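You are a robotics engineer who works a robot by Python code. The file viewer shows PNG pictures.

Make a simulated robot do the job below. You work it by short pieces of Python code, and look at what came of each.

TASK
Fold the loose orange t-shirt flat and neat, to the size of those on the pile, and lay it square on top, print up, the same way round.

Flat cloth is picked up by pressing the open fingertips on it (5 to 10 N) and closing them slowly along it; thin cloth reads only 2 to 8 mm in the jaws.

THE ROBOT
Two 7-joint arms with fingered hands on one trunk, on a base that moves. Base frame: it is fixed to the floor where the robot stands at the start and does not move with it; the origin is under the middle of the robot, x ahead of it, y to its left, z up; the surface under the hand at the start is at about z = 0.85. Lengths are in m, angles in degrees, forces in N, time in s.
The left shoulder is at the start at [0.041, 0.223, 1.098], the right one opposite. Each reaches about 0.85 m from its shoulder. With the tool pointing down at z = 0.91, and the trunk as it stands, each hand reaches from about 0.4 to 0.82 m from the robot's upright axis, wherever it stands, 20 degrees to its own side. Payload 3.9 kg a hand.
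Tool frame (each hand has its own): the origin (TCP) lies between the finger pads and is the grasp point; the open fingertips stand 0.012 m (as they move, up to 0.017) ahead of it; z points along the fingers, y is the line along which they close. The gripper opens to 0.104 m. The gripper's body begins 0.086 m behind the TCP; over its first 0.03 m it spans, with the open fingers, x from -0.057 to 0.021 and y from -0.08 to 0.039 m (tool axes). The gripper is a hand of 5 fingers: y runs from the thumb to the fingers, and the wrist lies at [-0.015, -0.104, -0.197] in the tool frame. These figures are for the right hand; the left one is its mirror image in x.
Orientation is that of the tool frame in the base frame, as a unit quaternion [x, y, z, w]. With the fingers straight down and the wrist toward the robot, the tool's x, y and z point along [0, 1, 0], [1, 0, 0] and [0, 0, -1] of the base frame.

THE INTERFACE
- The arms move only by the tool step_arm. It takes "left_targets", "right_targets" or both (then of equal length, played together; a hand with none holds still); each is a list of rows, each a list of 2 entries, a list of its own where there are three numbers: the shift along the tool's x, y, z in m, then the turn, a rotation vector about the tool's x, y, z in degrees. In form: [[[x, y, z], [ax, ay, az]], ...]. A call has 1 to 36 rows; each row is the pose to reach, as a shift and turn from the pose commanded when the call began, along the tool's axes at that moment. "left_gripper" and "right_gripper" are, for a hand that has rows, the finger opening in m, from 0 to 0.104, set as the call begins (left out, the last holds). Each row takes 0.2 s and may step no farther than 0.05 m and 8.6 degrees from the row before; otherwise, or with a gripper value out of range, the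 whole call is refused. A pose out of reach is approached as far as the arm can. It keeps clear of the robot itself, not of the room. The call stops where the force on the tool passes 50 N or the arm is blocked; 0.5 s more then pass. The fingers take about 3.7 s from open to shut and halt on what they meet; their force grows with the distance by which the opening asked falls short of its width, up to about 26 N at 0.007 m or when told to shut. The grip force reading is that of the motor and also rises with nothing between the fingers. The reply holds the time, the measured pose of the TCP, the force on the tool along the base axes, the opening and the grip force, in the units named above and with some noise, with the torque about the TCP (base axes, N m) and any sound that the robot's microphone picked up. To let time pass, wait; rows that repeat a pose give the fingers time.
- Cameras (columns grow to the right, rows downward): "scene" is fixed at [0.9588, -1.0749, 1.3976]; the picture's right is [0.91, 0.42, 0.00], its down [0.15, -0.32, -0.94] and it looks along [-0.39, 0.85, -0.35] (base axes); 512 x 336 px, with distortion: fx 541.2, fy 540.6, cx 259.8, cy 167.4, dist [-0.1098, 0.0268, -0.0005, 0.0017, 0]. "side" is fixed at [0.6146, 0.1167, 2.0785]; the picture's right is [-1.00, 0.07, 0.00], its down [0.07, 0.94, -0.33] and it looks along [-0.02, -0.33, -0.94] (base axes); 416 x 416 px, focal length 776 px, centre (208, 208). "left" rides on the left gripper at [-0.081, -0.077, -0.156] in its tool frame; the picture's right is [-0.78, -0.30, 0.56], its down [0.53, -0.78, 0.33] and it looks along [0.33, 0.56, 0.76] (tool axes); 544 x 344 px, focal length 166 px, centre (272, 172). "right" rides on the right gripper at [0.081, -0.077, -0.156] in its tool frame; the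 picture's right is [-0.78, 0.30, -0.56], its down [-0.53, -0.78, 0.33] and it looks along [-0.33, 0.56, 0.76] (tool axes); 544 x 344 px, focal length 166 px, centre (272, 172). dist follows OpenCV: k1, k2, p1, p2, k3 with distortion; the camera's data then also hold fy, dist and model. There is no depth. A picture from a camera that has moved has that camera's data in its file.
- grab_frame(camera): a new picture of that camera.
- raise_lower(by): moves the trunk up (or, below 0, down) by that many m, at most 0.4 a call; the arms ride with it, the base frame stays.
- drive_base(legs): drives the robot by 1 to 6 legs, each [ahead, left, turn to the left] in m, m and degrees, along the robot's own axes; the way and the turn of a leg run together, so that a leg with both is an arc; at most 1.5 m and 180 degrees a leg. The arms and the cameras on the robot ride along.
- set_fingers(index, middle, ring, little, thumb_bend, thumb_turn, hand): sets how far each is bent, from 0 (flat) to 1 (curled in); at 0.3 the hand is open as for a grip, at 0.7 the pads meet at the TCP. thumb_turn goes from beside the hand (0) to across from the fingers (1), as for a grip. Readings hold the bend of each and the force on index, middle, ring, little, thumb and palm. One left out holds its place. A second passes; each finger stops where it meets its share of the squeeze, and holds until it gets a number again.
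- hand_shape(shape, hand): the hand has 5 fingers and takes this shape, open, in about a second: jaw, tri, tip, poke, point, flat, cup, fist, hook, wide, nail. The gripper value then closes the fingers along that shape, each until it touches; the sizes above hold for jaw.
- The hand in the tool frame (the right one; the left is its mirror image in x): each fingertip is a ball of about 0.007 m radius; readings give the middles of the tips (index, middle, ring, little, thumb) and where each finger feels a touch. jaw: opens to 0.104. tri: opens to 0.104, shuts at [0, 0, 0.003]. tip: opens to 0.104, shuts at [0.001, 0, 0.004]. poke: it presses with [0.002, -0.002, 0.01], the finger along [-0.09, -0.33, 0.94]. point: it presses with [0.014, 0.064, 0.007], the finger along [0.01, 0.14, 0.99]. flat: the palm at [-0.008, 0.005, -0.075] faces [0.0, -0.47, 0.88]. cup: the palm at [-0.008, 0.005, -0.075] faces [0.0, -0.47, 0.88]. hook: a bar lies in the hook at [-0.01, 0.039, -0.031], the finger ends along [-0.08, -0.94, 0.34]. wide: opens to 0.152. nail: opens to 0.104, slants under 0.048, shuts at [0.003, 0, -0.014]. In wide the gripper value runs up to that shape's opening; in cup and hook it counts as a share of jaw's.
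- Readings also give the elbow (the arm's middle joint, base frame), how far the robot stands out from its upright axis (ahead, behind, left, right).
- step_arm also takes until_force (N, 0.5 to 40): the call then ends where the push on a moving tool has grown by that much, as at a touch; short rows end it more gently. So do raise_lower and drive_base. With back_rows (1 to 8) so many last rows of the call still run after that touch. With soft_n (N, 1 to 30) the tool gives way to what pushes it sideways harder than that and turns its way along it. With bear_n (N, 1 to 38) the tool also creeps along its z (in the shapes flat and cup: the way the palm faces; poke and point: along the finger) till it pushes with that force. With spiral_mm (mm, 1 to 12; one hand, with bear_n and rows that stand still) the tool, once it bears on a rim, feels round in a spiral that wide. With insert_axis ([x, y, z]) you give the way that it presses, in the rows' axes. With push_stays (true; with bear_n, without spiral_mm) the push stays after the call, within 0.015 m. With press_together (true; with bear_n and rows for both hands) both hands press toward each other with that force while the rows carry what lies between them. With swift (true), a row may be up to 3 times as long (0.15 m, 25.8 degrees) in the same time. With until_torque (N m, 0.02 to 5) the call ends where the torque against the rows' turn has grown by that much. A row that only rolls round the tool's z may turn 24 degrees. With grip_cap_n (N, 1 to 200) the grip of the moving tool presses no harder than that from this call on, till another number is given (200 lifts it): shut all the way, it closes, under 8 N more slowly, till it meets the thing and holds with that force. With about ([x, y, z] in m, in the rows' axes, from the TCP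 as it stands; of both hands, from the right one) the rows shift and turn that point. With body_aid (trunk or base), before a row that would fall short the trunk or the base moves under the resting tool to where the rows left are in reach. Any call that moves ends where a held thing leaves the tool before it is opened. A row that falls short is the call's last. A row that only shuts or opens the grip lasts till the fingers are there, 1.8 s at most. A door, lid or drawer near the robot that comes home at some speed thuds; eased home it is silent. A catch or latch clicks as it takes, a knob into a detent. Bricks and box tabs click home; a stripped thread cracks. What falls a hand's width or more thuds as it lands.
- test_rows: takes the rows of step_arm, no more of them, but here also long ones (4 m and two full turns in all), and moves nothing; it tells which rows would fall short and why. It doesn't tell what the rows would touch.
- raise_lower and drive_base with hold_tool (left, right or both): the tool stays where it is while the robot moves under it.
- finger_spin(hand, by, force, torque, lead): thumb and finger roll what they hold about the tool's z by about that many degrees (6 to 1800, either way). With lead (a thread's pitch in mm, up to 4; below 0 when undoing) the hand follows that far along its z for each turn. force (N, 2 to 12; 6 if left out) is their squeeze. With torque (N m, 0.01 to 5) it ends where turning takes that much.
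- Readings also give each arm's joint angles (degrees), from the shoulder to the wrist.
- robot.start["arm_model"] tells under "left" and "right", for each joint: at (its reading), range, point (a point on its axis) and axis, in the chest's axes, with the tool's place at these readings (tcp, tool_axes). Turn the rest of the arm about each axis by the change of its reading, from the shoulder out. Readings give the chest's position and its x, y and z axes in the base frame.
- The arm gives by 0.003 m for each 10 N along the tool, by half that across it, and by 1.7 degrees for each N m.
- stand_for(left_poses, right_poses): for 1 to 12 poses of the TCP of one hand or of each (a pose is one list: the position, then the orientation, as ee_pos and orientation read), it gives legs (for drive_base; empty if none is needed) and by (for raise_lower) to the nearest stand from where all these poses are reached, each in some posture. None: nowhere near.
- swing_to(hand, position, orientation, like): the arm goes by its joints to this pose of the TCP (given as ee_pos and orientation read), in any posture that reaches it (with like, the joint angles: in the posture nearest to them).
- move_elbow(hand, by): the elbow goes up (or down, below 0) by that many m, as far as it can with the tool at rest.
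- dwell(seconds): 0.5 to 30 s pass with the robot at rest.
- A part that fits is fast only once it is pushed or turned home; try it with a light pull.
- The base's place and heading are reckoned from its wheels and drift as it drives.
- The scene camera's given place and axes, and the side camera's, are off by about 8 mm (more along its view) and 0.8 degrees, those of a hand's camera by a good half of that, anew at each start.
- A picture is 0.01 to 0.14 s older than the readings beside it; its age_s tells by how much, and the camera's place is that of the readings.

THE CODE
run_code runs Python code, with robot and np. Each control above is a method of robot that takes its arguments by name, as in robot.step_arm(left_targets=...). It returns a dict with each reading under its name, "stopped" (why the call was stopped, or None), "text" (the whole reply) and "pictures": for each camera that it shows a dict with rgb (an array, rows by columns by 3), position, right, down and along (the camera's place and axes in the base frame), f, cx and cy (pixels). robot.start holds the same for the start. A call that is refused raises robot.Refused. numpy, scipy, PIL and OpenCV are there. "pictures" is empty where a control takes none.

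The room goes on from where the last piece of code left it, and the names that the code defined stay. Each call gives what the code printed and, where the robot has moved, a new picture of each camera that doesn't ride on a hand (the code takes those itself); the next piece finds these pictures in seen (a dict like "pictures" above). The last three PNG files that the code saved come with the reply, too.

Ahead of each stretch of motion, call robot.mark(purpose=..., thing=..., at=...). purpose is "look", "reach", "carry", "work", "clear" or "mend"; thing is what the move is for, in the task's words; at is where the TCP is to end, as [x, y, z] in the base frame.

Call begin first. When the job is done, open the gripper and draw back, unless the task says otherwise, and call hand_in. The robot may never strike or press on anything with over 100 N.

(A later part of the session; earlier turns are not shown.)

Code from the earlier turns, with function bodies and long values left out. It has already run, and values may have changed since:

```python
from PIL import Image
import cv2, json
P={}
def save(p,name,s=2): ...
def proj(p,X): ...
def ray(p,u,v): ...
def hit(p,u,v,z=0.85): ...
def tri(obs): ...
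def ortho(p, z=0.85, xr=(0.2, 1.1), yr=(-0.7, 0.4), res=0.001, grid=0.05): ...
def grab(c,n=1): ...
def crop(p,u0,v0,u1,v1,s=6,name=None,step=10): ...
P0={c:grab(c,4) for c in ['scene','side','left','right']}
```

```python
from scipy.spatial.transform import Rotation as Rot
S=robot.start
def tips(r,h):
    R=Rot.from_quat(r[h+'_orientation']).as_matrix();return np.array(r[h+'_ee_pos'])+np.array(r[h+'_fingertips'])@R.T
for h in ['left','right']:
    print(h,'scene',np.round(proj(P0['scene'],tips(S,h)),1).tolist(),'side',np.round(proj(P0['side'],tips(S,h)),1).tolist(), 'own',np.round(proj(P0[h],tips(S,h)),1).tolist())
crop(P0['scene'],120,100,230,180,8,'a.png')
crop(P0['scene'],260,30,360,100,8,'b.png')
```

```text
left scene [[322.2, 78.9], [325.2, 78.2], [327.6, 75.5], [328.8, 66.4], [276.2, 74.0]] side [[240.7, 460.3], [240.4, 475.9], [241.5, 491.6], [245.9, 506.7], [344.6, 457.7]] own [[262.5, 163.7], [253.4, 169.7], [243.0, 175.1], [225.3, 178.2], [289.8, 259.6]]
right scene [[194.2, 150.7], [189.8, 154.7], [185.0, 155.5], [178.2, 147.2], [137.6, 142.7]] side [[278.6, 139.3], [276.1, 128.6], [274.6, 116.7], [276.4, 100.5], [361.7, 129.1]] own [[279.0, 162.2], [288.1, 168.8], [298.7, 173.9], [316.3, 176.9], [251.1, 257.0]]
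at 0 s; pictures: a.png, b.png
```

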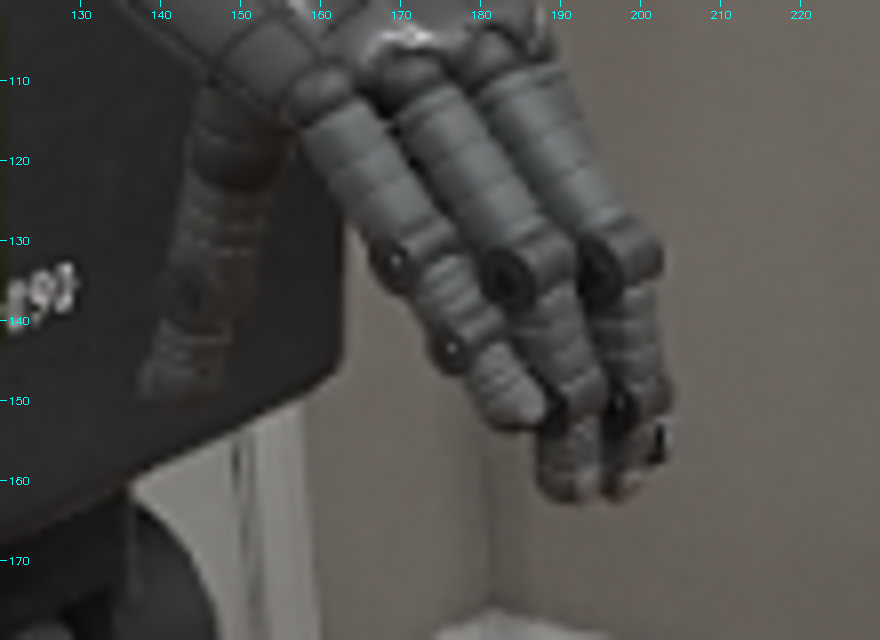

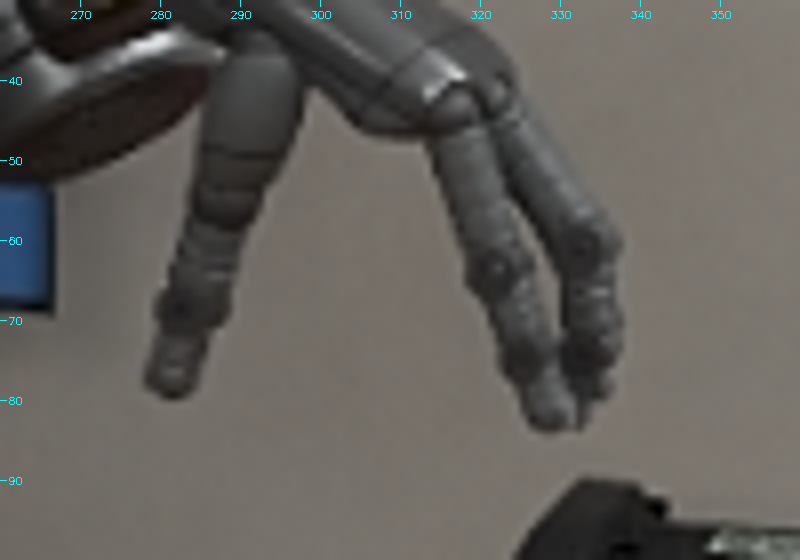

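```python
from scipy.optimize import least_squares
OBS={'left':dict(hemF=(463.75,10.75),pitF=(357,75.75),slF=(356.25,66.25),stF=(325.75,74),shF=(317,106.25),coF=(314,130.75),coN=(324.5,157),shN=(349,176.5),stN=(404.25,211.5),slN=(437.75,172.5),pitN=(419.5,161.25),tNL=(346.25,254),tFL=(287,86.75)),
'right':dict(hemF=(288.75,131.75),hemN=(246,197.75),pitF=(237,78),slF=(246,77.25),stF=(236.75,54.5),shF=(198.75,45.75),coF=(165,40.75),coN=(128.5,48.75),shN=(109.5,74.5),stN=(80.5,125.5),slN=(150.5,141.75),pitN=(158.5,128.5),tFL=(216.25,17.5),pNB=(245.75,228.25),pFB=(282,179)),
'scene':dict(tNL=(283.6,194),stN=(271.6,218),slN=(271.6,239.6),pitN=(290,241),shN=(330.8,219.4),coN=(374,221),coF=(419,231.6),shF=(452,249),stF=(506,279.6),slF=(463.6,294.6),pitF=(446.4,286),pNB=(168,265.8),pFB=(238.6,302),pNS=(76.6,313.6),blue=(146.4,312.6),notch=(164.4,306.8)),
'side':dict(hemF=(31.5,152),hemN=(224.5,166.5),pitN=(213.75,318.5),slN=(237,310),stN=(269,369),shN=(190,410.25),pitF=(7,300.75),shF=(8.25,395),pNB=(274,146),pFB=(171.6,128),pNS=(291.4,47.6),blue=(236.6,75.8),notch=(229.4,90.6))}
tR=tips(S,'right');tL=tips(S,'left')
KN=[('side',tR[0],(262.4,137)),('side',tR[4],(347.4,127)),('scene',tR[4],(142.5,146.5)),('scene',tR[3],(184.4,150.6)),('scene',tR[2],(190.6,159.7)),('scene',tR[1],(197.7,159.5)),('scene',tL[4],(281.5,76.9)),('scene',tL[0],(328.5,81))]
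cams=['left','right','scene','side']
names=sorted({k for c in OBS for k in OBS[c]})
def adj(p,d):
    # d: rotvec, shift in camera axes
    M=np.stack([p['right'],p['down'],p['along']],1); U,_,Vt=np.linalg.svd(M);M=U@Vt
    q=dict(p);M2=M@Rot.from_rotvec(d[:3]).as_matrix()
    q['right'],q['down'],q['along']=M2.T;q['position']=np.array(p['position'])+M@d[3:];return q
X0=np.array([tri([(P0[c],*OBS[c][n]) for c in cams if n in OBS[c]])[0] for n in names])
def res(x):
    D=x[:24].reshape(4,6);zt=x[24];X=x[25:].reshape(-1,3);out=[]
    Q={c:adj(P0[c],D[i]) for i,c in enumerate(cams)}
    for i,c in enumerate(cams):
        k=0.55 if i<2 else 1
        out+=list(D[i,:3]/np.radians(0.6*k))+list(D[i,3:]/(np.array([0.006,0.006,0.012])*k))
        for n,uv in OBS[c].items(): out+=list((proj(Q[c],X[names.index(n)])[0]-uv)/0.7)
    for c,Xk,uv in KN: out+=list((proj(Q[c],Xk)[0]-uv)/1.0)
    for j,n in enumerate(names):
        if n[0]=='t': out.append((X[j,2]-zt)/0.0005)
        elif n[:2] in('he','pi','sl','st','sh','co'): out.append((X[j,2]-zt-0.004)/0.002)
    out.append((zt-0.85)/0.01)
    return np.array(out)
sol=least_squares(res,np.r_[np.zeros(24),0.85,X0.ravel()],loss='soft_l1')
D=sol.x[:24].reshape(4,6);CAL={c:D[i] for i,c in enumerate(cams)}
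print('zt',sol.x[24],'rms',np.sqrt(np.mean(sol.fun**2)))
for c in cams: print(c,np.round(np.degrees(CAL[c][:3]),2),np.round(CAL[c][3:],4))
PT=dict(zip(names,sol.x[25:].reshape(-1,3)))
for n in names: print(n,np.round(PT[n],4))
Q0={c:adj(P0[c],CAL[c]) for c in cams}
for c,Xk,uv in KN: print(c,np.round(proj(Q0[c],Xk)[0]-uv,1))
```

```text
zt 0.8509920079368837 rms 0.5578367667400548
left [-0.2  -0.02 -0.06] [-0.0003  0.0018  0.0049]
right [0.36 0.15 0.22] [ 0.0007 -0.0015  0.0092]
scene [ 0.49 -0.64  0.86] [-0.0021  0.0023  0.0099]
side [-0.16  0.72  0.44] [ 0.0052 -0.0006 -0.0023]
blue [ 0.4957 -0.5169  0.9082]
coF [0.8153 0.03   0.8548]
coN [0.7099 0.0489 0.8543]
hemF [ 0.8537 -0.428   0.8543]
hemN [ 0.5284 -0.3743  0.8557]
notch [ 0.5106 -0.4906  0.9067]
pFB [ 0.6112 -0.4307  0.9061]
pNB [ 0.4464 -0.3836  0.9079]
pNS [ 0.3965 -0.5641  0.9069]
pitF [ 0.8975 -0.1713  0.8544]
pitN [ 0.5691 -0.117   0.8546]
shF [ 0.8938 -0.0244  0.8554]
shN [0.6175 0.0214 0.8539]
slF [ 0.9318 -0.1896  0.8552]
slN [ 0.5312 -0.126   0.8549]
stF [ 1.     -0.1133  0.8562]
stN [ 0.4896 -0.0295  0.8558]
tFL [1.102  0.0221 0.851 ]
tNL [0.4562 0.1243 0.851 ]
side [1.9 0.3]
side [-0.5 -0.4]
scene [0.9 1. ]
scene [0.  0.7]
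scene [ 0.8 -0. ]
scene [-1.4 -0.7]
scene [ 0.3 -0.3]
scene [-0.2 -0.3]
at 0 s; pictures: none, as the robot has not moved
```

```python
ZT=0.851
prs=[('hemN','hemF'),('pitN','pitF'),('shN','shF'),('stN','stF'),('slN','slF'),('coN','coF')]
mids=np.array([(PT[a]+PT[b])[:2]/2 for a,b in prs]);dirs=np.array([(PT[b]-PT[a])[:2] for a,b in prs])
ev=dirs.sum(0);ev/=np.linalg.norm(ev);eu=np.array([-ev[1],ev[0]])
TH=np.degrees(np.arctan2(ev[1],ev[0]));print('shirt heading',TH)
O=mids[0]+ev*np.mean((mids-mids[0])@ev)
print('O',O,ev,eu)
def S2B(v,u,z=None):
    p=O+v*ev+u*eu
    return p if z is None else np.r_[p,z]
def B2S(X):
    d=np.array(X)[:2]-O;return np.r_[d@ev,d@eu,np.array(X)[2:]]
for n in names: print(n,np.round(B2S(PT[n]),4))
def cal(c,p): return adj(p,CAL[c])
def orthoS(p,z=0.855,vr=(-0.35,0.32),ur=(-0.3,0.52),res=0.00075,grid=0.05,marks=()):
    vs=np.arange(vr[1],vr[0],-res);us=np.arange(ur[1],ur[0],-res)
    V,U=np.meshgrid(vs,us,indexing='ij')
    XY=O+V.reshape(-1,1)*ev+U.reshape(-1,1)*eu
    uv=proj(p,np.c_[XY,np.full(len(XY),z)]).reshape(V.shape+(2,)).astype(np.float32)
    im=cv2.remap(np.ascontiguousarray(p['rgb']),uv[...,0]-0.5,uv[...,1]-0.5,cv2.INTER_CUBIC)
    if grid:
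        ov=im.copy()
        gv=np.arange(np.ceil(vr[0]/grid)*grid,vr[1],grid);gu=np.arange(np.ceil(ur[0]/grid)*grid,ur[1],grid)
        for x in gv:
            r=int(round((vr[1]-x)/res));cv2.line(ov,(0,r),(im.shape[1],r),(0,255,255),1)
        for y in gu:
            c=int(round((ur[1]-y)/res));cv2.line(ov,(c,0),(c,im.shape[0]),(0,255,255),1)
        im=cv2.addWeighted(im,0.78,ov,0.22,0)
        for x in gv:
            r=int(round((vr[1]-x)/res));cv2.putText(im,'%.2f'%x,(2,r-2),0,0.4,(255,255,255),1)
        for y in gu:
            c=int(round((ur[1]-y)/res));cv2.putText(im,'%.2f'%y,(c+2,12),0,0.35,(255,255,255),1)
    for m in marks:
        cv2.circle(im,(int(round((ur[1]-m[1])/res)),int(round((vr[1]-m[0])/res))),3,(0,0,255),-1)
    return im
def sv(a,n): Image.fromarray(a).save(n)
sv(orthoS(Q0['side'],z=0.907,vr=(-0.32,0.0),ur=(-0.3,0.05),res=0.0004),'a.png')
sv(orthoS(Q0['side']),'b.png')
for n,uv in dict(FB=(171.6,128),NB=(274,146),NS=(291.4,47.6),FS=(190,31),FS2=(186,39),cF=(213.6,23.6),cN=(270,32.6),cM=(241,34.5),BM=(222,140)).items(): print(n,np.round(B2S(hit(Q0['side'],*uv,0.907)),4))
# base outline, table legs
for z in (0.0,0.2,0.3):
    print(z,'base front',np.round(hit(Q0['right'],113,288,z),3),np.round(hit(Q0['left'],435,276,z),3),np.round(hit(Q0['side'],333,380,z),3))
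print('legs',np.round(hit(Q0['right'],104,199,0),3),np.round(hit(Q0['right'],283,313,0),3))
sv(ortho(Q0['right'],z=0.0,xr=(-0.3,1.0),yr=(-1.0,0.6),res=0.0015,grid=0.1),'c.png')
```

```text
shirt heading -9.343936941032158
O [ 0.69069602 -0.40108474] [ 0.9867315  -0.16236054] [0.16236054 0.9867315 ]
blue [-0.1736 -0.146   0.9082]
coF [0.0529 0.4456 0.8548]
coN [-0.0541  0.4471  0.8543]
hemF [ 1.652e-01 -1.000e-04  8.543e-01]
hemN [-1.645e-01  1.000e-04  8.557e-01]
notch [-0.1631 -0.1175  0.9067]
pFB [-0.0737 -0.0421  0.9061]
pNB [-0.2438 -0.0224  0.9079]
pNS [-0.2638 -0.2086  0.9069]
pitF [0.1668 0.2603 0.8544]
pitN [-0.1661  0.2606  0.8546]
shF [0.1393 0.4046 0.8554]
shN [-0.1408  0.4049  0.8539]
slF [0.2036 0.2478 0.8552]
slN [-0.2021  0.2456  0.8549]
stF [0.2585 0.3342 0.8562]
stN [-0.2588  0.334   0.8558]
tFL [0.3372 0.4844 0.851 ]
tNL [-0.3167  0.4803  0.851 ]
FB [-0.0726 -0.0406  0.907 ]
NB [-0.2436 -0.0221  0.907 ]
NS [-0.2641 -0.209   0.907 ]
FS [-0.0872 -0.227   0.907 ]
FS2 [-0.0816 -0.2106  0.907 ]
cF [-0.1269 -0.2452  0.907 ]
cN [-0.2258 -0.2355  0.907 ]
cM [-0.1758 -0.2275  0.907 ]
BM [-0.1575 -0.0258  0.907 ]
0.0 base front [ 0.14  -0.214  0.   ] [ 0.246 -0.056  0.   ] [ 0.241 -0.09   0.   ]
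0.2 base front [ 0.175 -0.219  0.2  ] [ 0.276 -0.043  0.2  ] [ 0.277 -0.07   0.2  ]
0.3 base front [ 0.192 -0.221  0.3  ] [ 0.291 -0.037  0.3  ] [ 0.294 -0.06   0.3  ]
legs [0.48  0.087 0.   ] [ 0.257 -1.284  0.   ]
at 0 s; pictures: a.png, b.png, c.png
```

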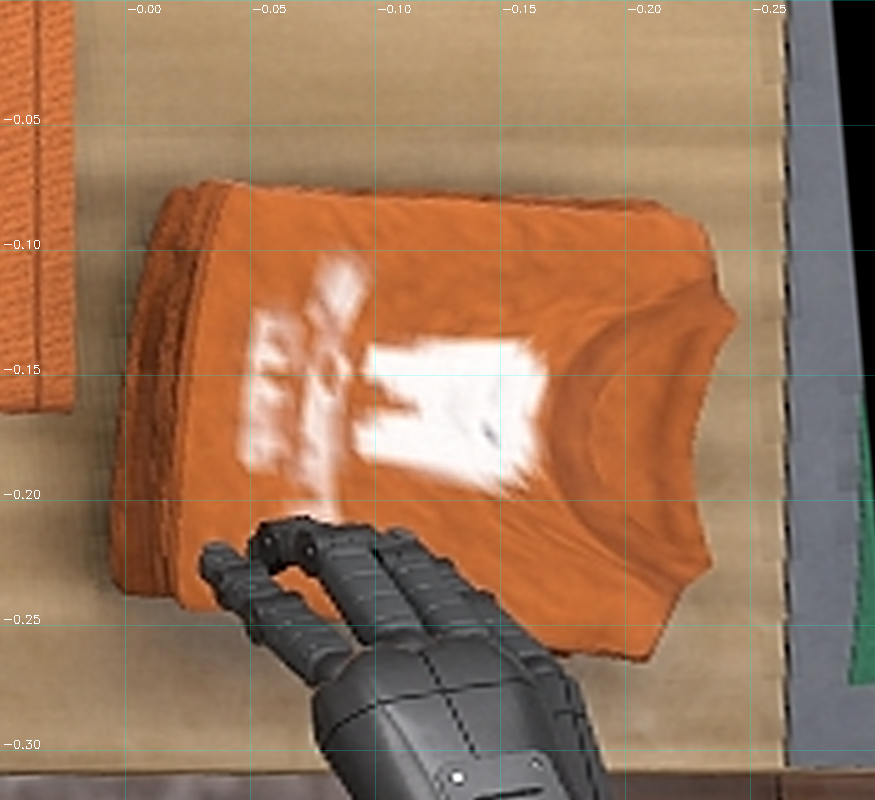

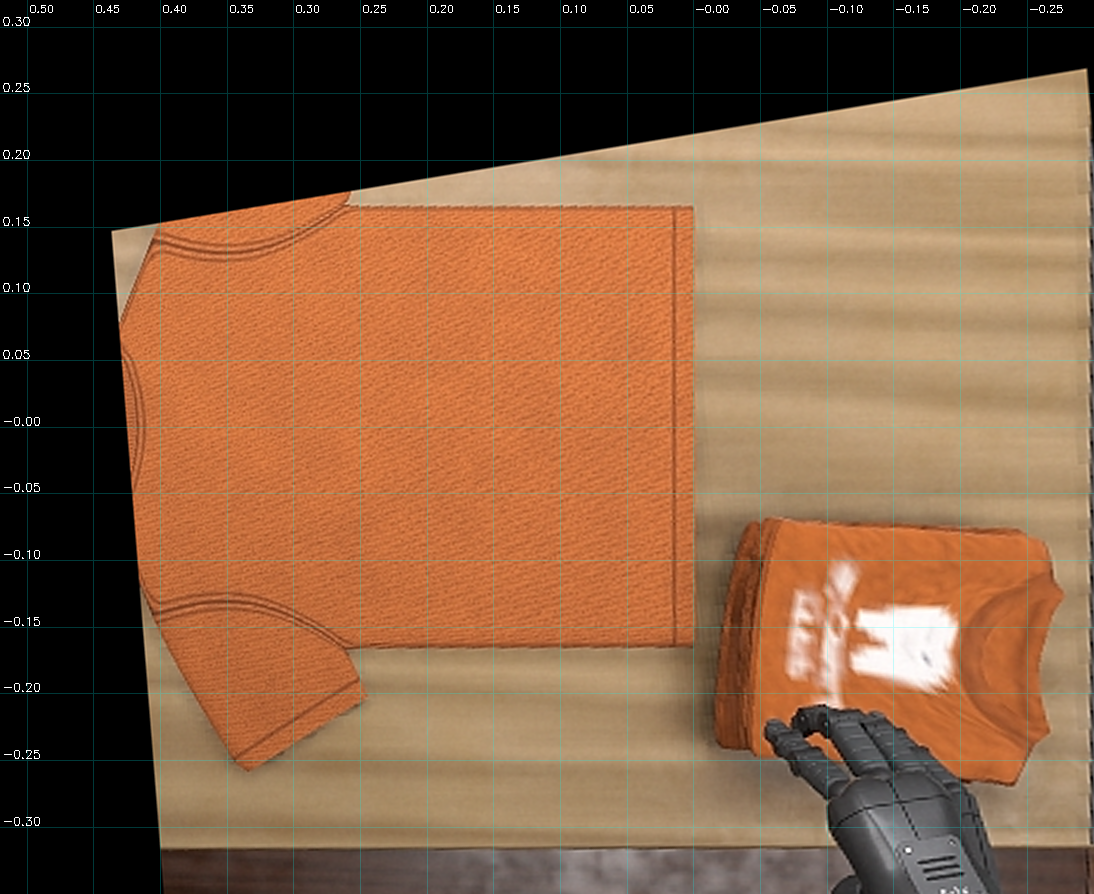

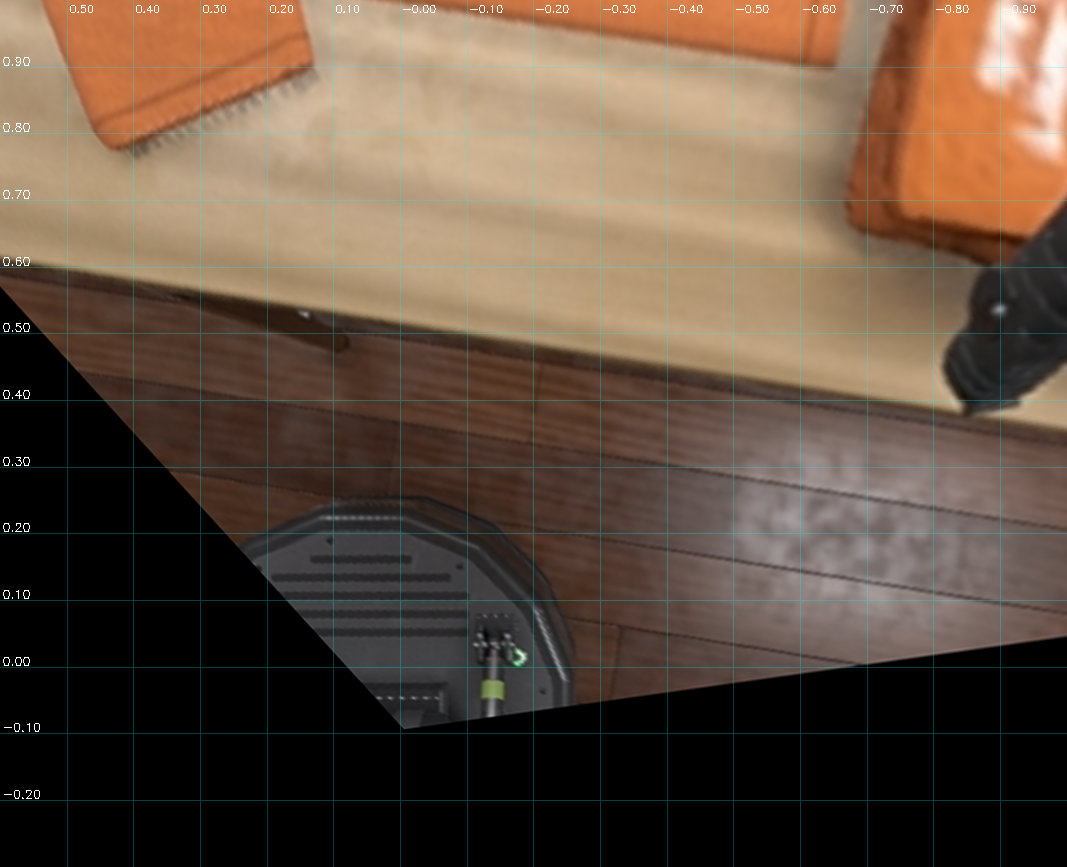

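```python
EV=np.r_[ev,0];EU=np.r_[eu,0];EZ=np.array([0,0,1.])
RS=np.stack([EV,EU,EZ],1)   # shirt frame (v,u,z) -> base
RD=np.array([[0,1,0],[1,0,0],[0,0,-1.]]).T
def ori(yaw=0,tilt=0,roll=0):
    # yaw about vertical (0: fingers side toward +v); tilt>0: tool z leans toward the fingers side; roll about tool y
    return RS@Rot.from_euler('z',yaw,degrees=True).as_matrix()@RD@Rot.from_euler('x',-tilt,degrees=True).as_matrix()@Rot.from_euler('y',roll,degrees=True).as_matrix()
print(np.round(RS.T@ori(0,30),2))
def pose(v,u,z,yaw=0,tilt=0,roll=0): return (S2B(v,u,z),ori(yaw,tilt,roll))
def pl(p): return list(map(float,np.r_[p[0],Rot.from_matrix(p[1]).as_quat()]))
def sf(L,R):
    kw={}
    if L: kw['left_poses']=[pl(p) for p in L]
    if R: kw['right_poses']=[pl(p) for p in R]
    r=robot.stand_for(**kw);print(r['text'])
    return r
Ln=[pose(-0.235,0.325,0.862),pose(-0.09,0.325,1.0,0,-15),pose(0.06,0.325,0.875,0,-30)]
Rn=[pose(-0.14,0.045,0.862),pose(-0.03,0.045,0.875,0,-30)]
Lf=[pose(0.235,0.325,0.862),pose(0.09,0.325,1.0,0,15),pose(-0.06,0.325,0.875,0,30)]
Rf=[pose(0.14,0.045,0.862),pose(0.03,0.045,0.875,0,30)]
sf(Ln,Rn);sf(Lf,Rf);sf(Ln+Lf,Rn+Rf)
Lc=[pose(0.05,0.41,0.862,-90),pose(0.05,0.22,1.05,-90),pose(0.05,0.02,0.88,-90,-25)]
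Rc=[pose(-0.06,0.41,0.862,90),pose(-0.06,0.22,1.05,90),pose(-0.06,0.02,0.88,90,25)]
sf(Lc,Rc)
sf([pose(0,0.2,0.862,-90),pose(-0.166,-0.04,0.93,-95)],[pose(0,0.02,0.862,90),pose(-0.17,-0.22,0.93,85)])
print(B2S([0,0,0]))
```

```text
[[ 0.    0.87  0.5 ]
 [ 1.    0.    0.  ]
 [ 0.    0.5  -0.87]]
legs: [[0.15, -0.075, 0.0], [0.0, 0.0, -15.0]]
by: -0.2
legs: [[0.3, -0.15, 0.0], [0.0, 0.0, -15.0]]
by: 0.1
legs: None
by: None
legs: [[0.3, -0.15, 0.0], [0.0, 0.0, -15.0]]
by: 0.0
legs: [[0.225, -0.225, 0.0]]
by: 0.0
[-0.74665186  0.28362117  0.        ]
at 0 s; pictures: scene, side
```

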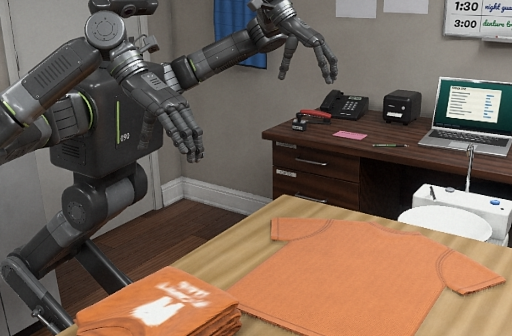

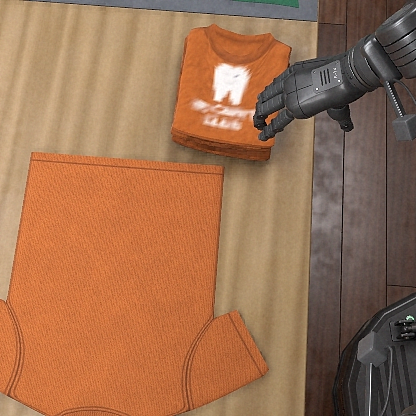

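```python
AM=S['arm_model']
def fk(h,q,full=False):
    m=AM[h];R=np.eye(3);t=np.zeros(3);pts=[];axs=[]
    for i in range(7):
        a=np.array(m['axis'][i]);a=a/np.linalg.norm(a);p=np.array(m['point'][i])
        pts.append(R@p+t);axs.append(R@a)
        Ri=Rot.from_rotvec(a*np.radians(q[i]-m['at'][i])).as_matrix()
        t=R@(p-Ri@p)+t;R=R@Ri
    P_=R@np.array(m['tcp'])+t;RR=R@np.array(m['tool_axes']).T
    return (P_,RR,np.array(pts),np.array(axs)) if full else (P_,RR)
def chest(r): return np.array(r['chest position']),np.array(r['chest axes']).T
def chest_at(v,u,hd,z=1.1017,pitch=6.3,fw=0.003):
    Rz=Rot.from_euler('z',TH+hd,degrees=True).as_matrix()
    return S2B(v,u,z)+Rz@[fw,0,0],Rz@Rot.from_euler('y',pitch,degrees=True).as_matrix()
def ik(h,C,p,q0,it=80):
    c,Rc_=C;pt=Rc_.T@(p[0]-c);Rt=Rc_.T@p[1];rg=np.array(AM[h]['range']);q=np.array(q0,float);mid=rg.mean(1);hw=(rg[:,1]-rg[:,0])/2
    for k in range(it):
        P_,R,pts,axs=fk(h,q,True)
        e=np.r_[pt-P_,0.3*Rot.from_matrix(Rt@R.T).as_rotvec()]
        J=np.r_[np.cross(axs,P_-pts).T,0.3*axs.T]
        Ji=J.T@np.linalg.inv(J@J.T+1e-4*np.eye(6))
        g=-((q-mid)/hw)**7*0.15 if k<it-15 else np.zeros(7)
        dq=Ji@e+(np.eye(7)-np.linalg.pinv(J)@J)@g
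        dq*=min(1,0.25/max(1e-9,np.abs(dq).max()))
        q=np.clip(q+np.degrees(dq),rg[:,0],rg[:,1])
    P_,R,pts,axs=fk(h,q,True)
    return q,np.linalg.norm(pt-P_),np.degrees(Rot.from_matrix(Rt@R.T).magnitude()),np.minimum(q-rg[:,0],rg[:,1]-q).min(),Rc_@pts[3]+c
def chk(C,L,R):
    for h,ps in(('left',L),('right',R)):
        q=S[h+'_joint angles']
        for p in ps:
            q,e,a,mg,el=ik(h,C,p,q);print(h,np.round(B2S(p[0]),3),np.round(q),'err %.3f %.1f margin %.0f'%(e,a,mg),'elbow',np.round(B2S(el),2))
for v in(-0.62,-0.55,-0.50):
    print('stand',v);chk(chest_at(v,0.17,0),Ln+Lf,Rn+Rf)
```

```text
stand -0.62
left [-0.235  0.325  0.862] [ 93.  52. -97. 141.  45. -86.  92.] err 0.000 0.0 margin 3 elbow [-0.36  0.64  1.08]
left [-0.09   0.325  1.   ] [114.  38. -94.  94.  86. -84.  57.] err 0.000 0.0 margin 31 elbow [-0.32  0.58  1.18]
left [0.06  0.325 0.875] [ 96.   3. -90.  16.  89. -82.  13.] err 0.017 0.6 margin 14 elbow [-0.25  0.39  1.1 ]
left [0.235 0.325 0.862] [ 90.   4. -97.  16.  85. -47.  18.] err 0.098 1.3 margin 14 elbow [-0.25  0.4   1.06]
left [0.09  0.325 1.   ] [104.  30. -90.  75.  55. -60.  55.] err 0.000 0.0 margin 53 elbow [-0.29  0.54  1.14]
left [-0.06   0.325  0.875] [ 77.  48. -88. 120.   5. -73.  87.] err 0.000 0.0 margin 24 elbow [-0.36  0.62  1.02]
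right [-0.14   0.045  0.862] [  97.   43.  -98.  121. -131.   77.  -95.] err 0.000 0.0 margin 23 elbow [-0.32 -0.26  1.1 ]
right [-0.03   0.045  0.875] [  99.   21.  -96.   61.  -89.   81. -139.] err 0.000 0.0 margin 33 elbow [-0.27 -0.15  1.11]
right [0.14  0.045 0.862] [  94.    6.  -97.   28. -101.   51. -151.] err 0.000 0.0 margin 21 elbow [-0.25 -0.07  1.08]
right [0.03  0.045 0.875] [ 102.   32. -117.   99. -164.   59.  -75.] err 0.005 1.4 margin 0 elbow [-0.29 -0.21  1.12]
stand -0.55
left [-0.235  0.325  0.862] [  96.   53. -103.  144.   42.  -93.  103.] err 0.067 10.9 margin 0 elbow [-0.3   0.64  1.09]
left [-0.09   0.325  1.   ] [118.  44. -95. 111.  88. -85.  67.] err 0.000 0.0 margin 30 elbow [-0.28  0.61  1.19]
left [0.06  0.325 0.875] [ 98.  21. -93.  54.  89. -83.  34.] err 0.000 0.0 margin 32 elbow [-0.19  0.49  1.1 ]
left [0.235 0.325 0.862] [ 92.  -4. -88.   2.  83. -49.   8.] err 0.014 0.1 margin 0 elbow [-0.18  0.35  1.08]
left [0.09  0.325 1.   ] [ 156.  -23.  -76.    2.   93.  -64. -172.] err 0.665 165.8 margin 0 elbow [-0.37  0.25  1.36]
left [-0.06   0.325  0.875] [ 170.  -23.  -55.    2.  114. -115. -172.] err 0.727 150.2 margin 0 elbow [-0.44  0.25  1.38]
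right [-0.14   0.045  0.862] [  98.   45. -101.  135. -133.   84.  -85.] err 0.000 0.0 margin 9 elbow [-0.26 -0.27  1.1 ]
right [-0.03   0.045  0.875] [ 102.   30.  -98.   84.  -90.   81. -126.] err 0.000 0.0 margin 34 elbow [-0.22 -0.2   1.12]
right [0.14  0.045 0.862] [  98.   22. -102.   65. -113.   56. -126.] err 0.000 0.0 margin 45 elbow [-0.2  -0.16  1.11]
right [0.03  0.045 0.875] [ 108.   34. -124.  115. -164.   69.  -66.] err 0.012 3.6 margin 0 elbow [-0.23 -0.22  1.14]
stand -0.5
left [-0.235  0.325  0.862] [  97.   54. -108.  144.   40. -100.  111.] err 0.130 22.0 margin 0 elbow [-0.25  0.65  1.1 ]
left [-0.09   0.325  1.   ] [122.  48. -96. 121.  90. -86.  73.] err 0.000 0.0 margin 23 elbow [-0.25  0.62  1.2 ]
left [0.06  0.325 0.875] [ 99.  29. -96.  73.  89. -82.  45.] err 0.000 0.0 margin 33 elbow [-0.16  0.54  1.11]
left [0.235 0.325 0.862] [ 91.  17. -86.  47.  64. -57.  36.] err 0.000 0.0 margin 40 elbow [-0.14  0.47  1.07]
left [0.09  0.325 1.   ] [102.  43. -85. 107.  49. -75.  68.] err 0.000 0.0 margin 37 elbow [-0.21  0.6   1.12]
left [-0.06   0.325  0.875] [ 68.  53. -88. 143.  -4. -90.  89.] err 0.000 0.0 margin 1 elbow [-0.27  0.64  1.  ]
right [-0.14   0.045  0.862] [ 101.   44. -105.  144. -134.   88.  -76.] err 0.002 0.3 margin 0 elbow [-0.21 -0.27  1.11]
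right [-0.03   0.045  0.875] [ 103.   35.  -99.   98.  -91.   81. -117.] err 0.000 0.0 margin 34 elbow [-0.18 -0.23  1.13]
right [0.14  0.045 0.862] [  99.   29. -102.   82. -119.   60. -116.] err 0.000 0.0 margin 45 elbow [-0.16 -0.19  1.11]
right [0.03  0.045 0.875] [ 112.   34. -131.  125. -164.   77.  -59.] err 0.016 4.4 margin 0 elbow [-0.18 -0.22  1.16]
at 0 s; pictures: none, as the robot has not moved
```

```python
def hity(p,u,v,y):
    d=ray(p,u,v);o=np.array(p['position']);return o+d*(y-o[1])/d[1]
crop(Q0['scene'],0,40,220,336,4,'a.png')
for n,uv,ys in [('chest low far',(162,146),(0.08,0.12)),('chest low near',(100,176),(-0.12,-0.08)),('hip far',(147,185),(0.05,0.1)),('stripe',(118,140),(-0.05,0)),('strut',(132,283),(0,))]:
    print(n,[np.round(hity(Q0['scene'],*uv,y),3) for y in ys])
```

```text
chest low far [array([0.118, 0.08 , 0.955]), array([0.089, 0.12 , 0.94 ])]
chest low near [array([ 0.069, -0.12 ,  0.931]), array([ 0.032, -0.08 ,  0.912])]
hip far [array([0.078, 0.05 , 0.846]), array([0.039, 0.1  , 0.822])]
stripe [array([ 0.079, -0.05 ,  1.005]), array([0.036, 0.   , 0.986])]
strut [array([0.026, 0.   , 0.546])]
at 0 s; pictures: a.png
```

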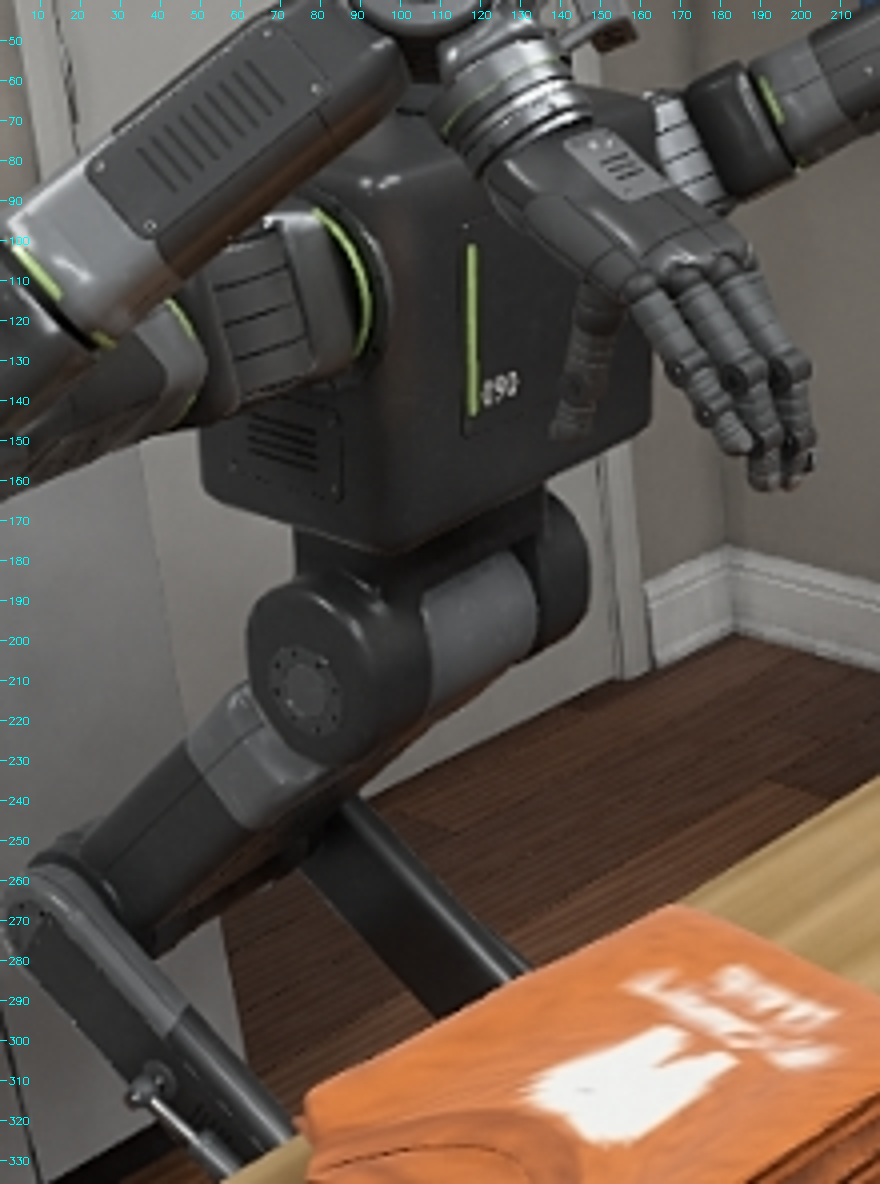

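```python
LAST={'r':S}
def keep(r):
    LAST['r']=r;return r
def show(r=None,hs=('left','right')):
    r=r or LAST['r']
    print('t',r['time_s'],'stopped',r['stopped'])
    for h in hs:
        p=cur(h,r);M=RS.T@p[1]
        print(h,'vuz',np.round(B2S(p[0]),4),'y',np.round(M[:,1],2),'z',np.round(M[:,2],2),'F',r[h+'_force'],'open',r[h+'_opening'],'grip',r[h+'_finger_force'],'ff',r[h+'_finger forces'],'q',r[h+'_joint angles'])
W=[np.eye(3),np.zeros(3)]   # true = W0 @ told + W1
def cur(h,r=None):
    r=r or LAST['r']
    return W[0]@np.array(r[h+'_ee_pos'])+W[1],W[0]@Rot.from_quat(r[h+'_orientation']).as_matrix()
def told(X): return [float(a) for a in W[0].T@(np.array(X)-W[1])]
def base_now():
    x,y,hd=LAST['r']['robot x, y, heading'];p=W[0]@[x,y,0]+W[1]
    return p[:2],hd+np.degrees(np.arctan2(W[0][1,0],W[0][0,0]))
def leg_to(v,u,hd=0):
    p,h0=base_now();d=S2B(v,u)-p;th=np.radians(TH+hd-h0)
    a=-np.radians(h0)-th/2;k=1 if abs(th)<1e-6 else (th/2)/np.sin(th/2)
    b=k*np.array([[np.cos(a),-np.sin(a)],[np.sin(a),np.cos(a)]])@d
    return [float(b[0]),float(b[1]),float(np.degrees(th))]
lg=leg_to(-0.63,0.17);print(lg)
robot.mark(purpose='reach',thing='loose orange t-shirt',at=told(S2B(-0.213,0.325,0.865)))
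r=keep(robot.drive_base(legs=[lg]));print(r['text']);show();print(B2S(base_now()[0]),base_now()[1])
```

```text
[0.10657628409310652, -0.11981250990305818, -9.34393694103216]
time_s: 2.1
left_ee_pos: [0.6256, -0.1076, 1.161]
left_orientation: [0.761, 0.649, -0.001, -0.001]
left_force: [-0.1, 0.0, 0.1]
left_wrist_torque: [0.02, 0.0, 0.01]
left_opening: 0.1036
left_finger_force: 0.1
left_shape: jaw
left_bend: [0.3, 0.3, 0.3, 0.3, 0.3, 0.97]
left_finger forces: [0.1, 0.0, 0.1, 0.0, 0.0, 0.0]
left_fingertips: [[-0.0054, 0.0574, 0.0025], [0.0112, 0.0592, 0.0036], [0.0277, 0.0595, 0.0001], [0.043, 0.0569, -0.0187], [0.0008, -0.0596, 0.0018]]
left_joint angles: [122.9, 30.7, -78.1, 92.3, 81.4, -97.0, 60.3]
left_elbow: [0.453, 0.191, 1.233]
right_ee_pos: [0.4667, -0.5153, 1.1022]
right_orientation: [0.762, 0.647, -0.001, -0.003]
right_force: [0.1, -0.3, 0.3]
right_wrist_torque: [0.04, 0.04, 0.01]
right_opening: 0.1036
right_finger_force: 0.1
right_shape: jaw
right_bend: [0.3, 0.3, 0.3, 0.3, 0.3, 0.97]
right_finger forces: [0.1, 0.0, 0.1, 0.1, 0.0, 0.0]
right_fingertips: [[0.0059, 0.0574, 0.0025], [-0.0113, 0.059, 0.0043], [-0.0277, 0.0597, 0.0005], [-0.0429, 0.0571, -0.0185], [-0.0005, -0.0586, 0.0017]]
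right_joint angles: [107.1, 70.9, -60.6, 116.9, -95.3, 97.9, -136.5]
right_elbow: [0.171, -0.676, 1.131]
trunk travel left (down, up): [-0.218, 0.174]
robot x, y, heading: [0.0949, -0.1311, -9.1]
stands out: [0.6, 0.41, 0.44, 0.6]
chest position: [0.0991, -0.1313, 1.1017]
chest axes: [[0.9811, -0.1593, -0.1098], [0.1604, 0.9871, 0.0008], [0.1082, -0.0184, 0.994]]
t 2.1 stopped None
left vuz [-0.1119  0.279   1.161 ] y [ 1.  0. -0.] z [-0. -0. -1.] F [-0.1, 0.0, 0.1] open 0.1036 grip 0.1 ff [0.1, 0.0, 0.1, 0.0, 0.0, 0.0] q [122.9, 30.7, -78.1, 92.3, 81.4, -97.0, 60.3]
right vuz [-0.2025 -0.1491  1.1022] y [ 1.    0.   -0.01] z [-0.01  0.   -1.  ] F [0.1, -0.3, 0.3] open 0.1036 grip 0.1 ff [0.1, 0.0, 0.1, 0.1, 0.0, 0.0] q [107.1, 70.9, -60.6, 116.9, -95.3, 97.9, -136.5]
[-0.63172557  0.16966869] -9.1
at 2 s; pictures: scene, side
```

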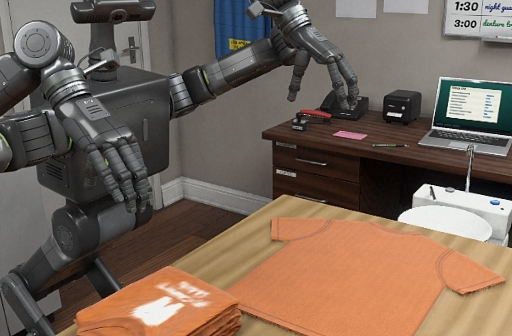

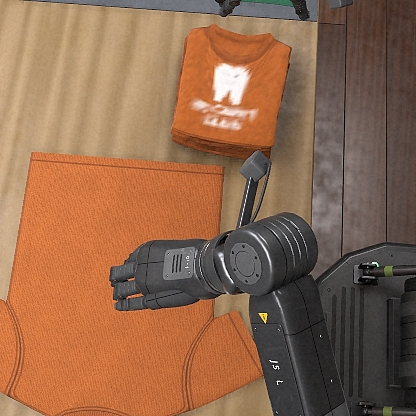

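```python
def get(c,n=2):
    q=cal(c,grab(c,n))
    if c in('left','right'):
        q['position']=W[0]@q['position']+W[1]
        for k in('right','down','along'): q[k]=W[0]@q[k]
    return q
Q1={c:get(c,3) for c in cams}
SH=[B2S(PT[n]) for n in names if n[:2] in('he','sl','st','sh','co','tN','tF') or n[:3]=='pit']
sv(orthoS(Q1['side'],z=0.907,vr=(-0.32,0.0),ur=(-0.3,0.05),res=0.0004),'a.png')
sv(orthoS(Q1['left'],marks=SH),'b.png')
sv(orthoS(Q1['right'],marks=SH),'c.png')
```

```text
at 2 s; pictures: a.png, b.png, c.png
```

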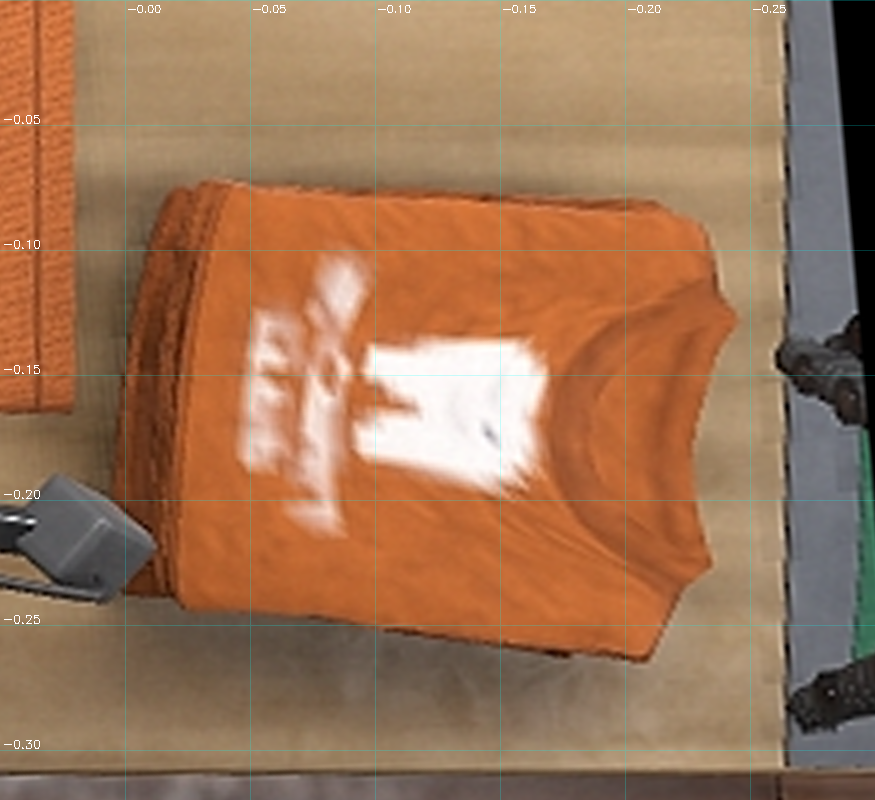

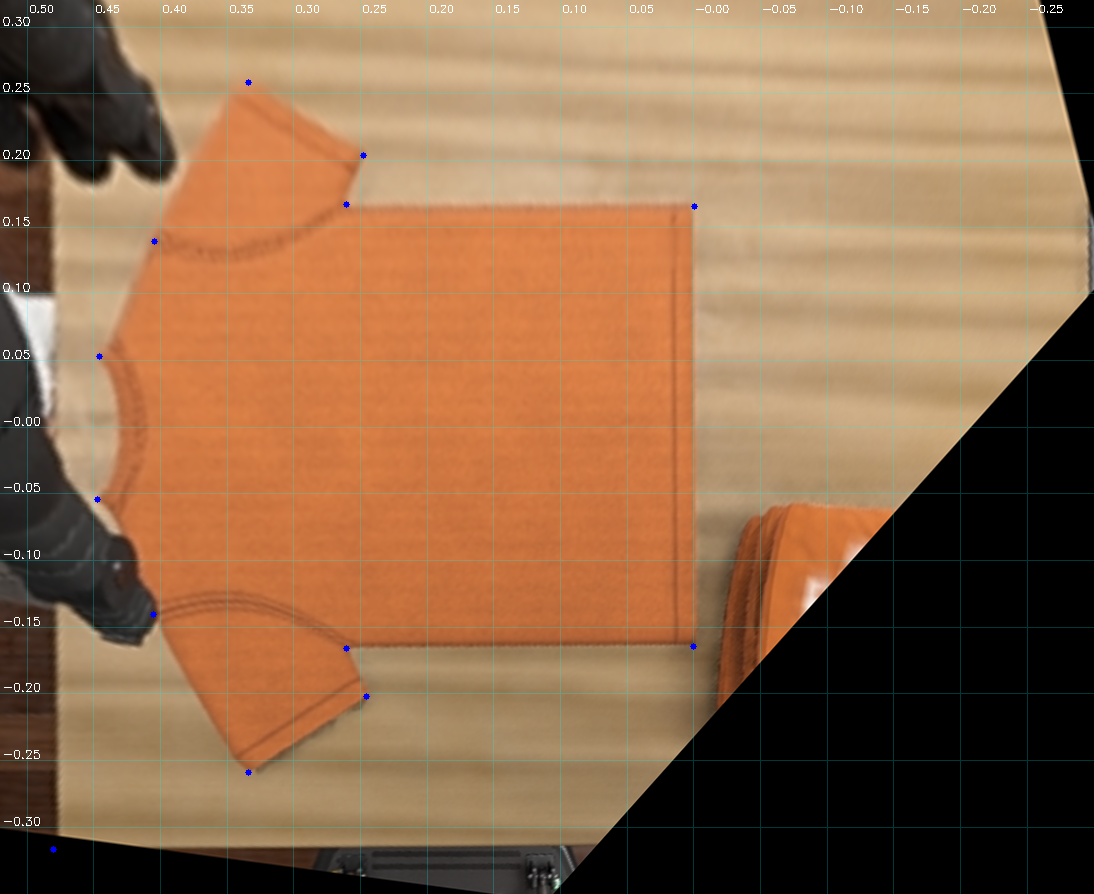

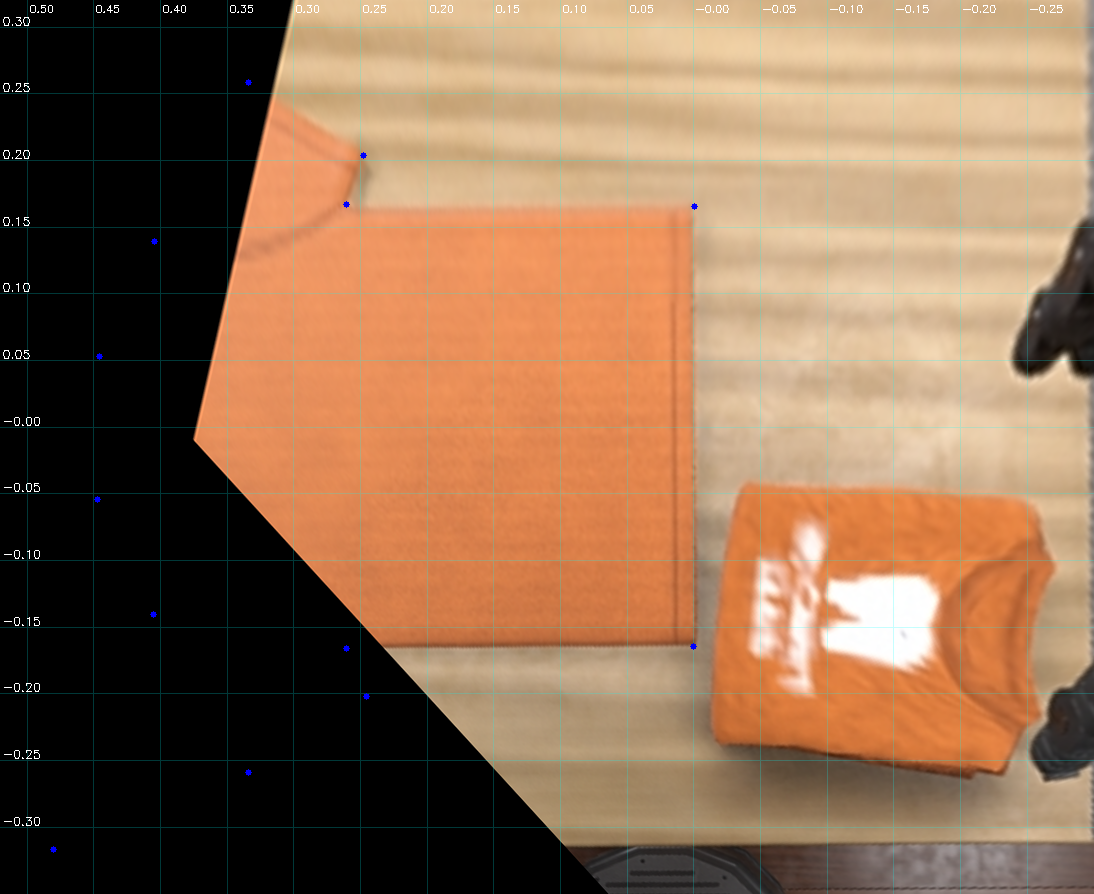

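```python
from scipy.spatial.transform import Slerp
from scipy.interpolate import CubicSpline, PchipInterpolator
def rows(h,ps,ref=None):
    p0,R0=ref or cur(h)
    return [[[float(a) for a in R0.T@(p-p0)],[float(a) for a in np.degrees(Rot.from_matrix(R0.T@R).as_rotvec())]] for p,R in ps]
def path(h,way,n,ease=True,ts=None):
    ps=[cur(h)]+list(way);X=np.array([p[0] for p in ps])
    if ts is None:
        d=np.r_[0,np.cumsum(np.linalg.norm(np.diff(X,axis=0),axis=1)+1e-4)];ts=d/d[-1]
    f=PchipInterpolator(ts,X);sl=Slerp(ts,Rot.from_matrix([p[1] for p in ps]))
    s=np.arange(1,n+1)/n
    if ease: s=0.5*s+0.5*(3*s**2-2*s**3)
    s=np.clip(s,0,1)
    return [(f(t),sl(t).as_matrix()) for t in s]
def steps(h,ps):
    q=[cur(h)]+ps
    return round(max(np.linalg.norm(a[0]-b[0]) for a,b in zip(q,q[1:])),3),round(max(np.degrees(Rot.from_matrix(a[1].T@b[1]).magnitude()) for a,b in zip(q,q[1:])),1)
def kwrows(L,R):
    kw={}
    if L: kw['left_targets']=rows('left',L)
    if R: kw['right_targets']=rows('right',R)
    return kw
def test(L=None,R=None):
    t=robot.test_rows(**kwrows(L,R));print('steps',L and steps('left',L),R and steps('right',R));print(t['text']);return t
def go(L=None,R=None,lg=None,rg=None,**kw):
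    kw.update(kwrows(L,R))
    if lg is not None: kw['left_gripper']=lg
    if rg is not None: kw['right_gripper']=rg
    r=keep(robot.step_arm(**kw));show(r)
    extra=[l for l in r['text'].split('\n') if not l.startswith(('left_','right_','time_s','trunk travel','robot x','stands out','chest '))]
    if extra: print('\n'.join(extra))
    return r
L=path('left',[pose(-0.20,0.32,0.97),pose(-0.212,0.325,0.88)],11)
R=path('right',[pose(-0.145,0.02,0.99),pose(-0.133,0.04,0.88)],11)
t=test(L,R)
```

```text
steps (np.float64(0.034), np.float64(0.0)) (np.float64(0.036), np.float64(0.1))
every row is in reach
left fingertips at the last pose, as now bent (base frame): [[0.59, -0.061, 0.878], [0.594, -0.044, 0.877], [0.597, -0.027, 0.881], [0.597, -0.012, 0.9], [0.476, -0.036, 0.879]]
right fingertips at the last pose, as now bent (base frame): [[0.624, -0.343, 0.878], [0.622, -0.36, 0.877], [0.619, -0.377, 0.881], [0.615, -0.391, 0.9], [0.507, -0.33, 0.879]]
at 2 s; pictures: scene, side
```

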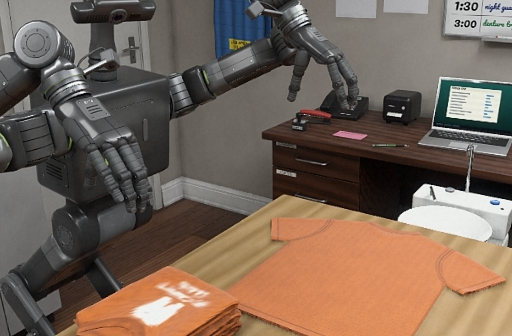

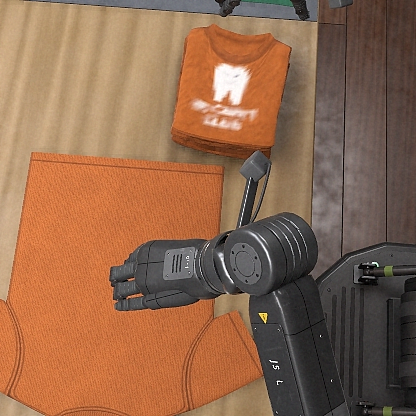

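```python
robot.mark(purpose='reach',thing='near sleeve and hem corner of the loose orange t-shirt',at=told(S2B(-0.212,0.325,0.865)))
r=go(L,R,lg=0.04,rg=0.036)
print(r['left_fingertips'],r['right_fingertips'])
def hands(s=2):
    a=get('left');b=get('right');save(a,'l.png',s);save(b,'r.png',s);return a,b
a,b=hands()
```

```text
t 5.6 stopped None
left vuz [-0.2125  0.3258  0.8807] y [ 1.  0. -0.] z [-0. -0. -1.] F [-0.2, 0.0, 0.1] open 0.0392 grip 0.1 ff [0.1, 0.1, 0.0, 0.0, 0.0, 0.0] q [95.2, 51.4, -93.5, 135.2, 49.7, -84.4, 86.7]
right vuz [-0.1328  0.0405  0.8814] y [1. 0. 0.] z [ 0. -0. -1.] F [0.2, 0.0, 0.1] open 0.0348 grip 0.1 ff [0.0, 0.1, 0.0, 0.0, 0.1, 0.0] q [86.2, 42.9, -81.9, 118.3, -131.9, 84.5, -105.1]
left joints allow a turn about the tool's z of: [240.0, -90.0]
right joints allow a turn about the tool's z of: [300.0, -50.0]
[[-0.0063, 0.027, 0.0041], [0.0105, 0.0265, 0.0038], [0.0269, 0.0279, 0.0002], [0.041, 0.0305, -0.0117], [-0.0001, -0.0272, 0.0029]] [[0.0061, 0.0243, 0.0035], [-0.011, 0.0247, 0.0044], [-0.027, 0.0258, -0.0001], [-0.0431, 0.0284, -0.0127], [0.0, -0.0259, 0.0031]]
at 6 s; pictures: scene, side, l.png, r.png
```

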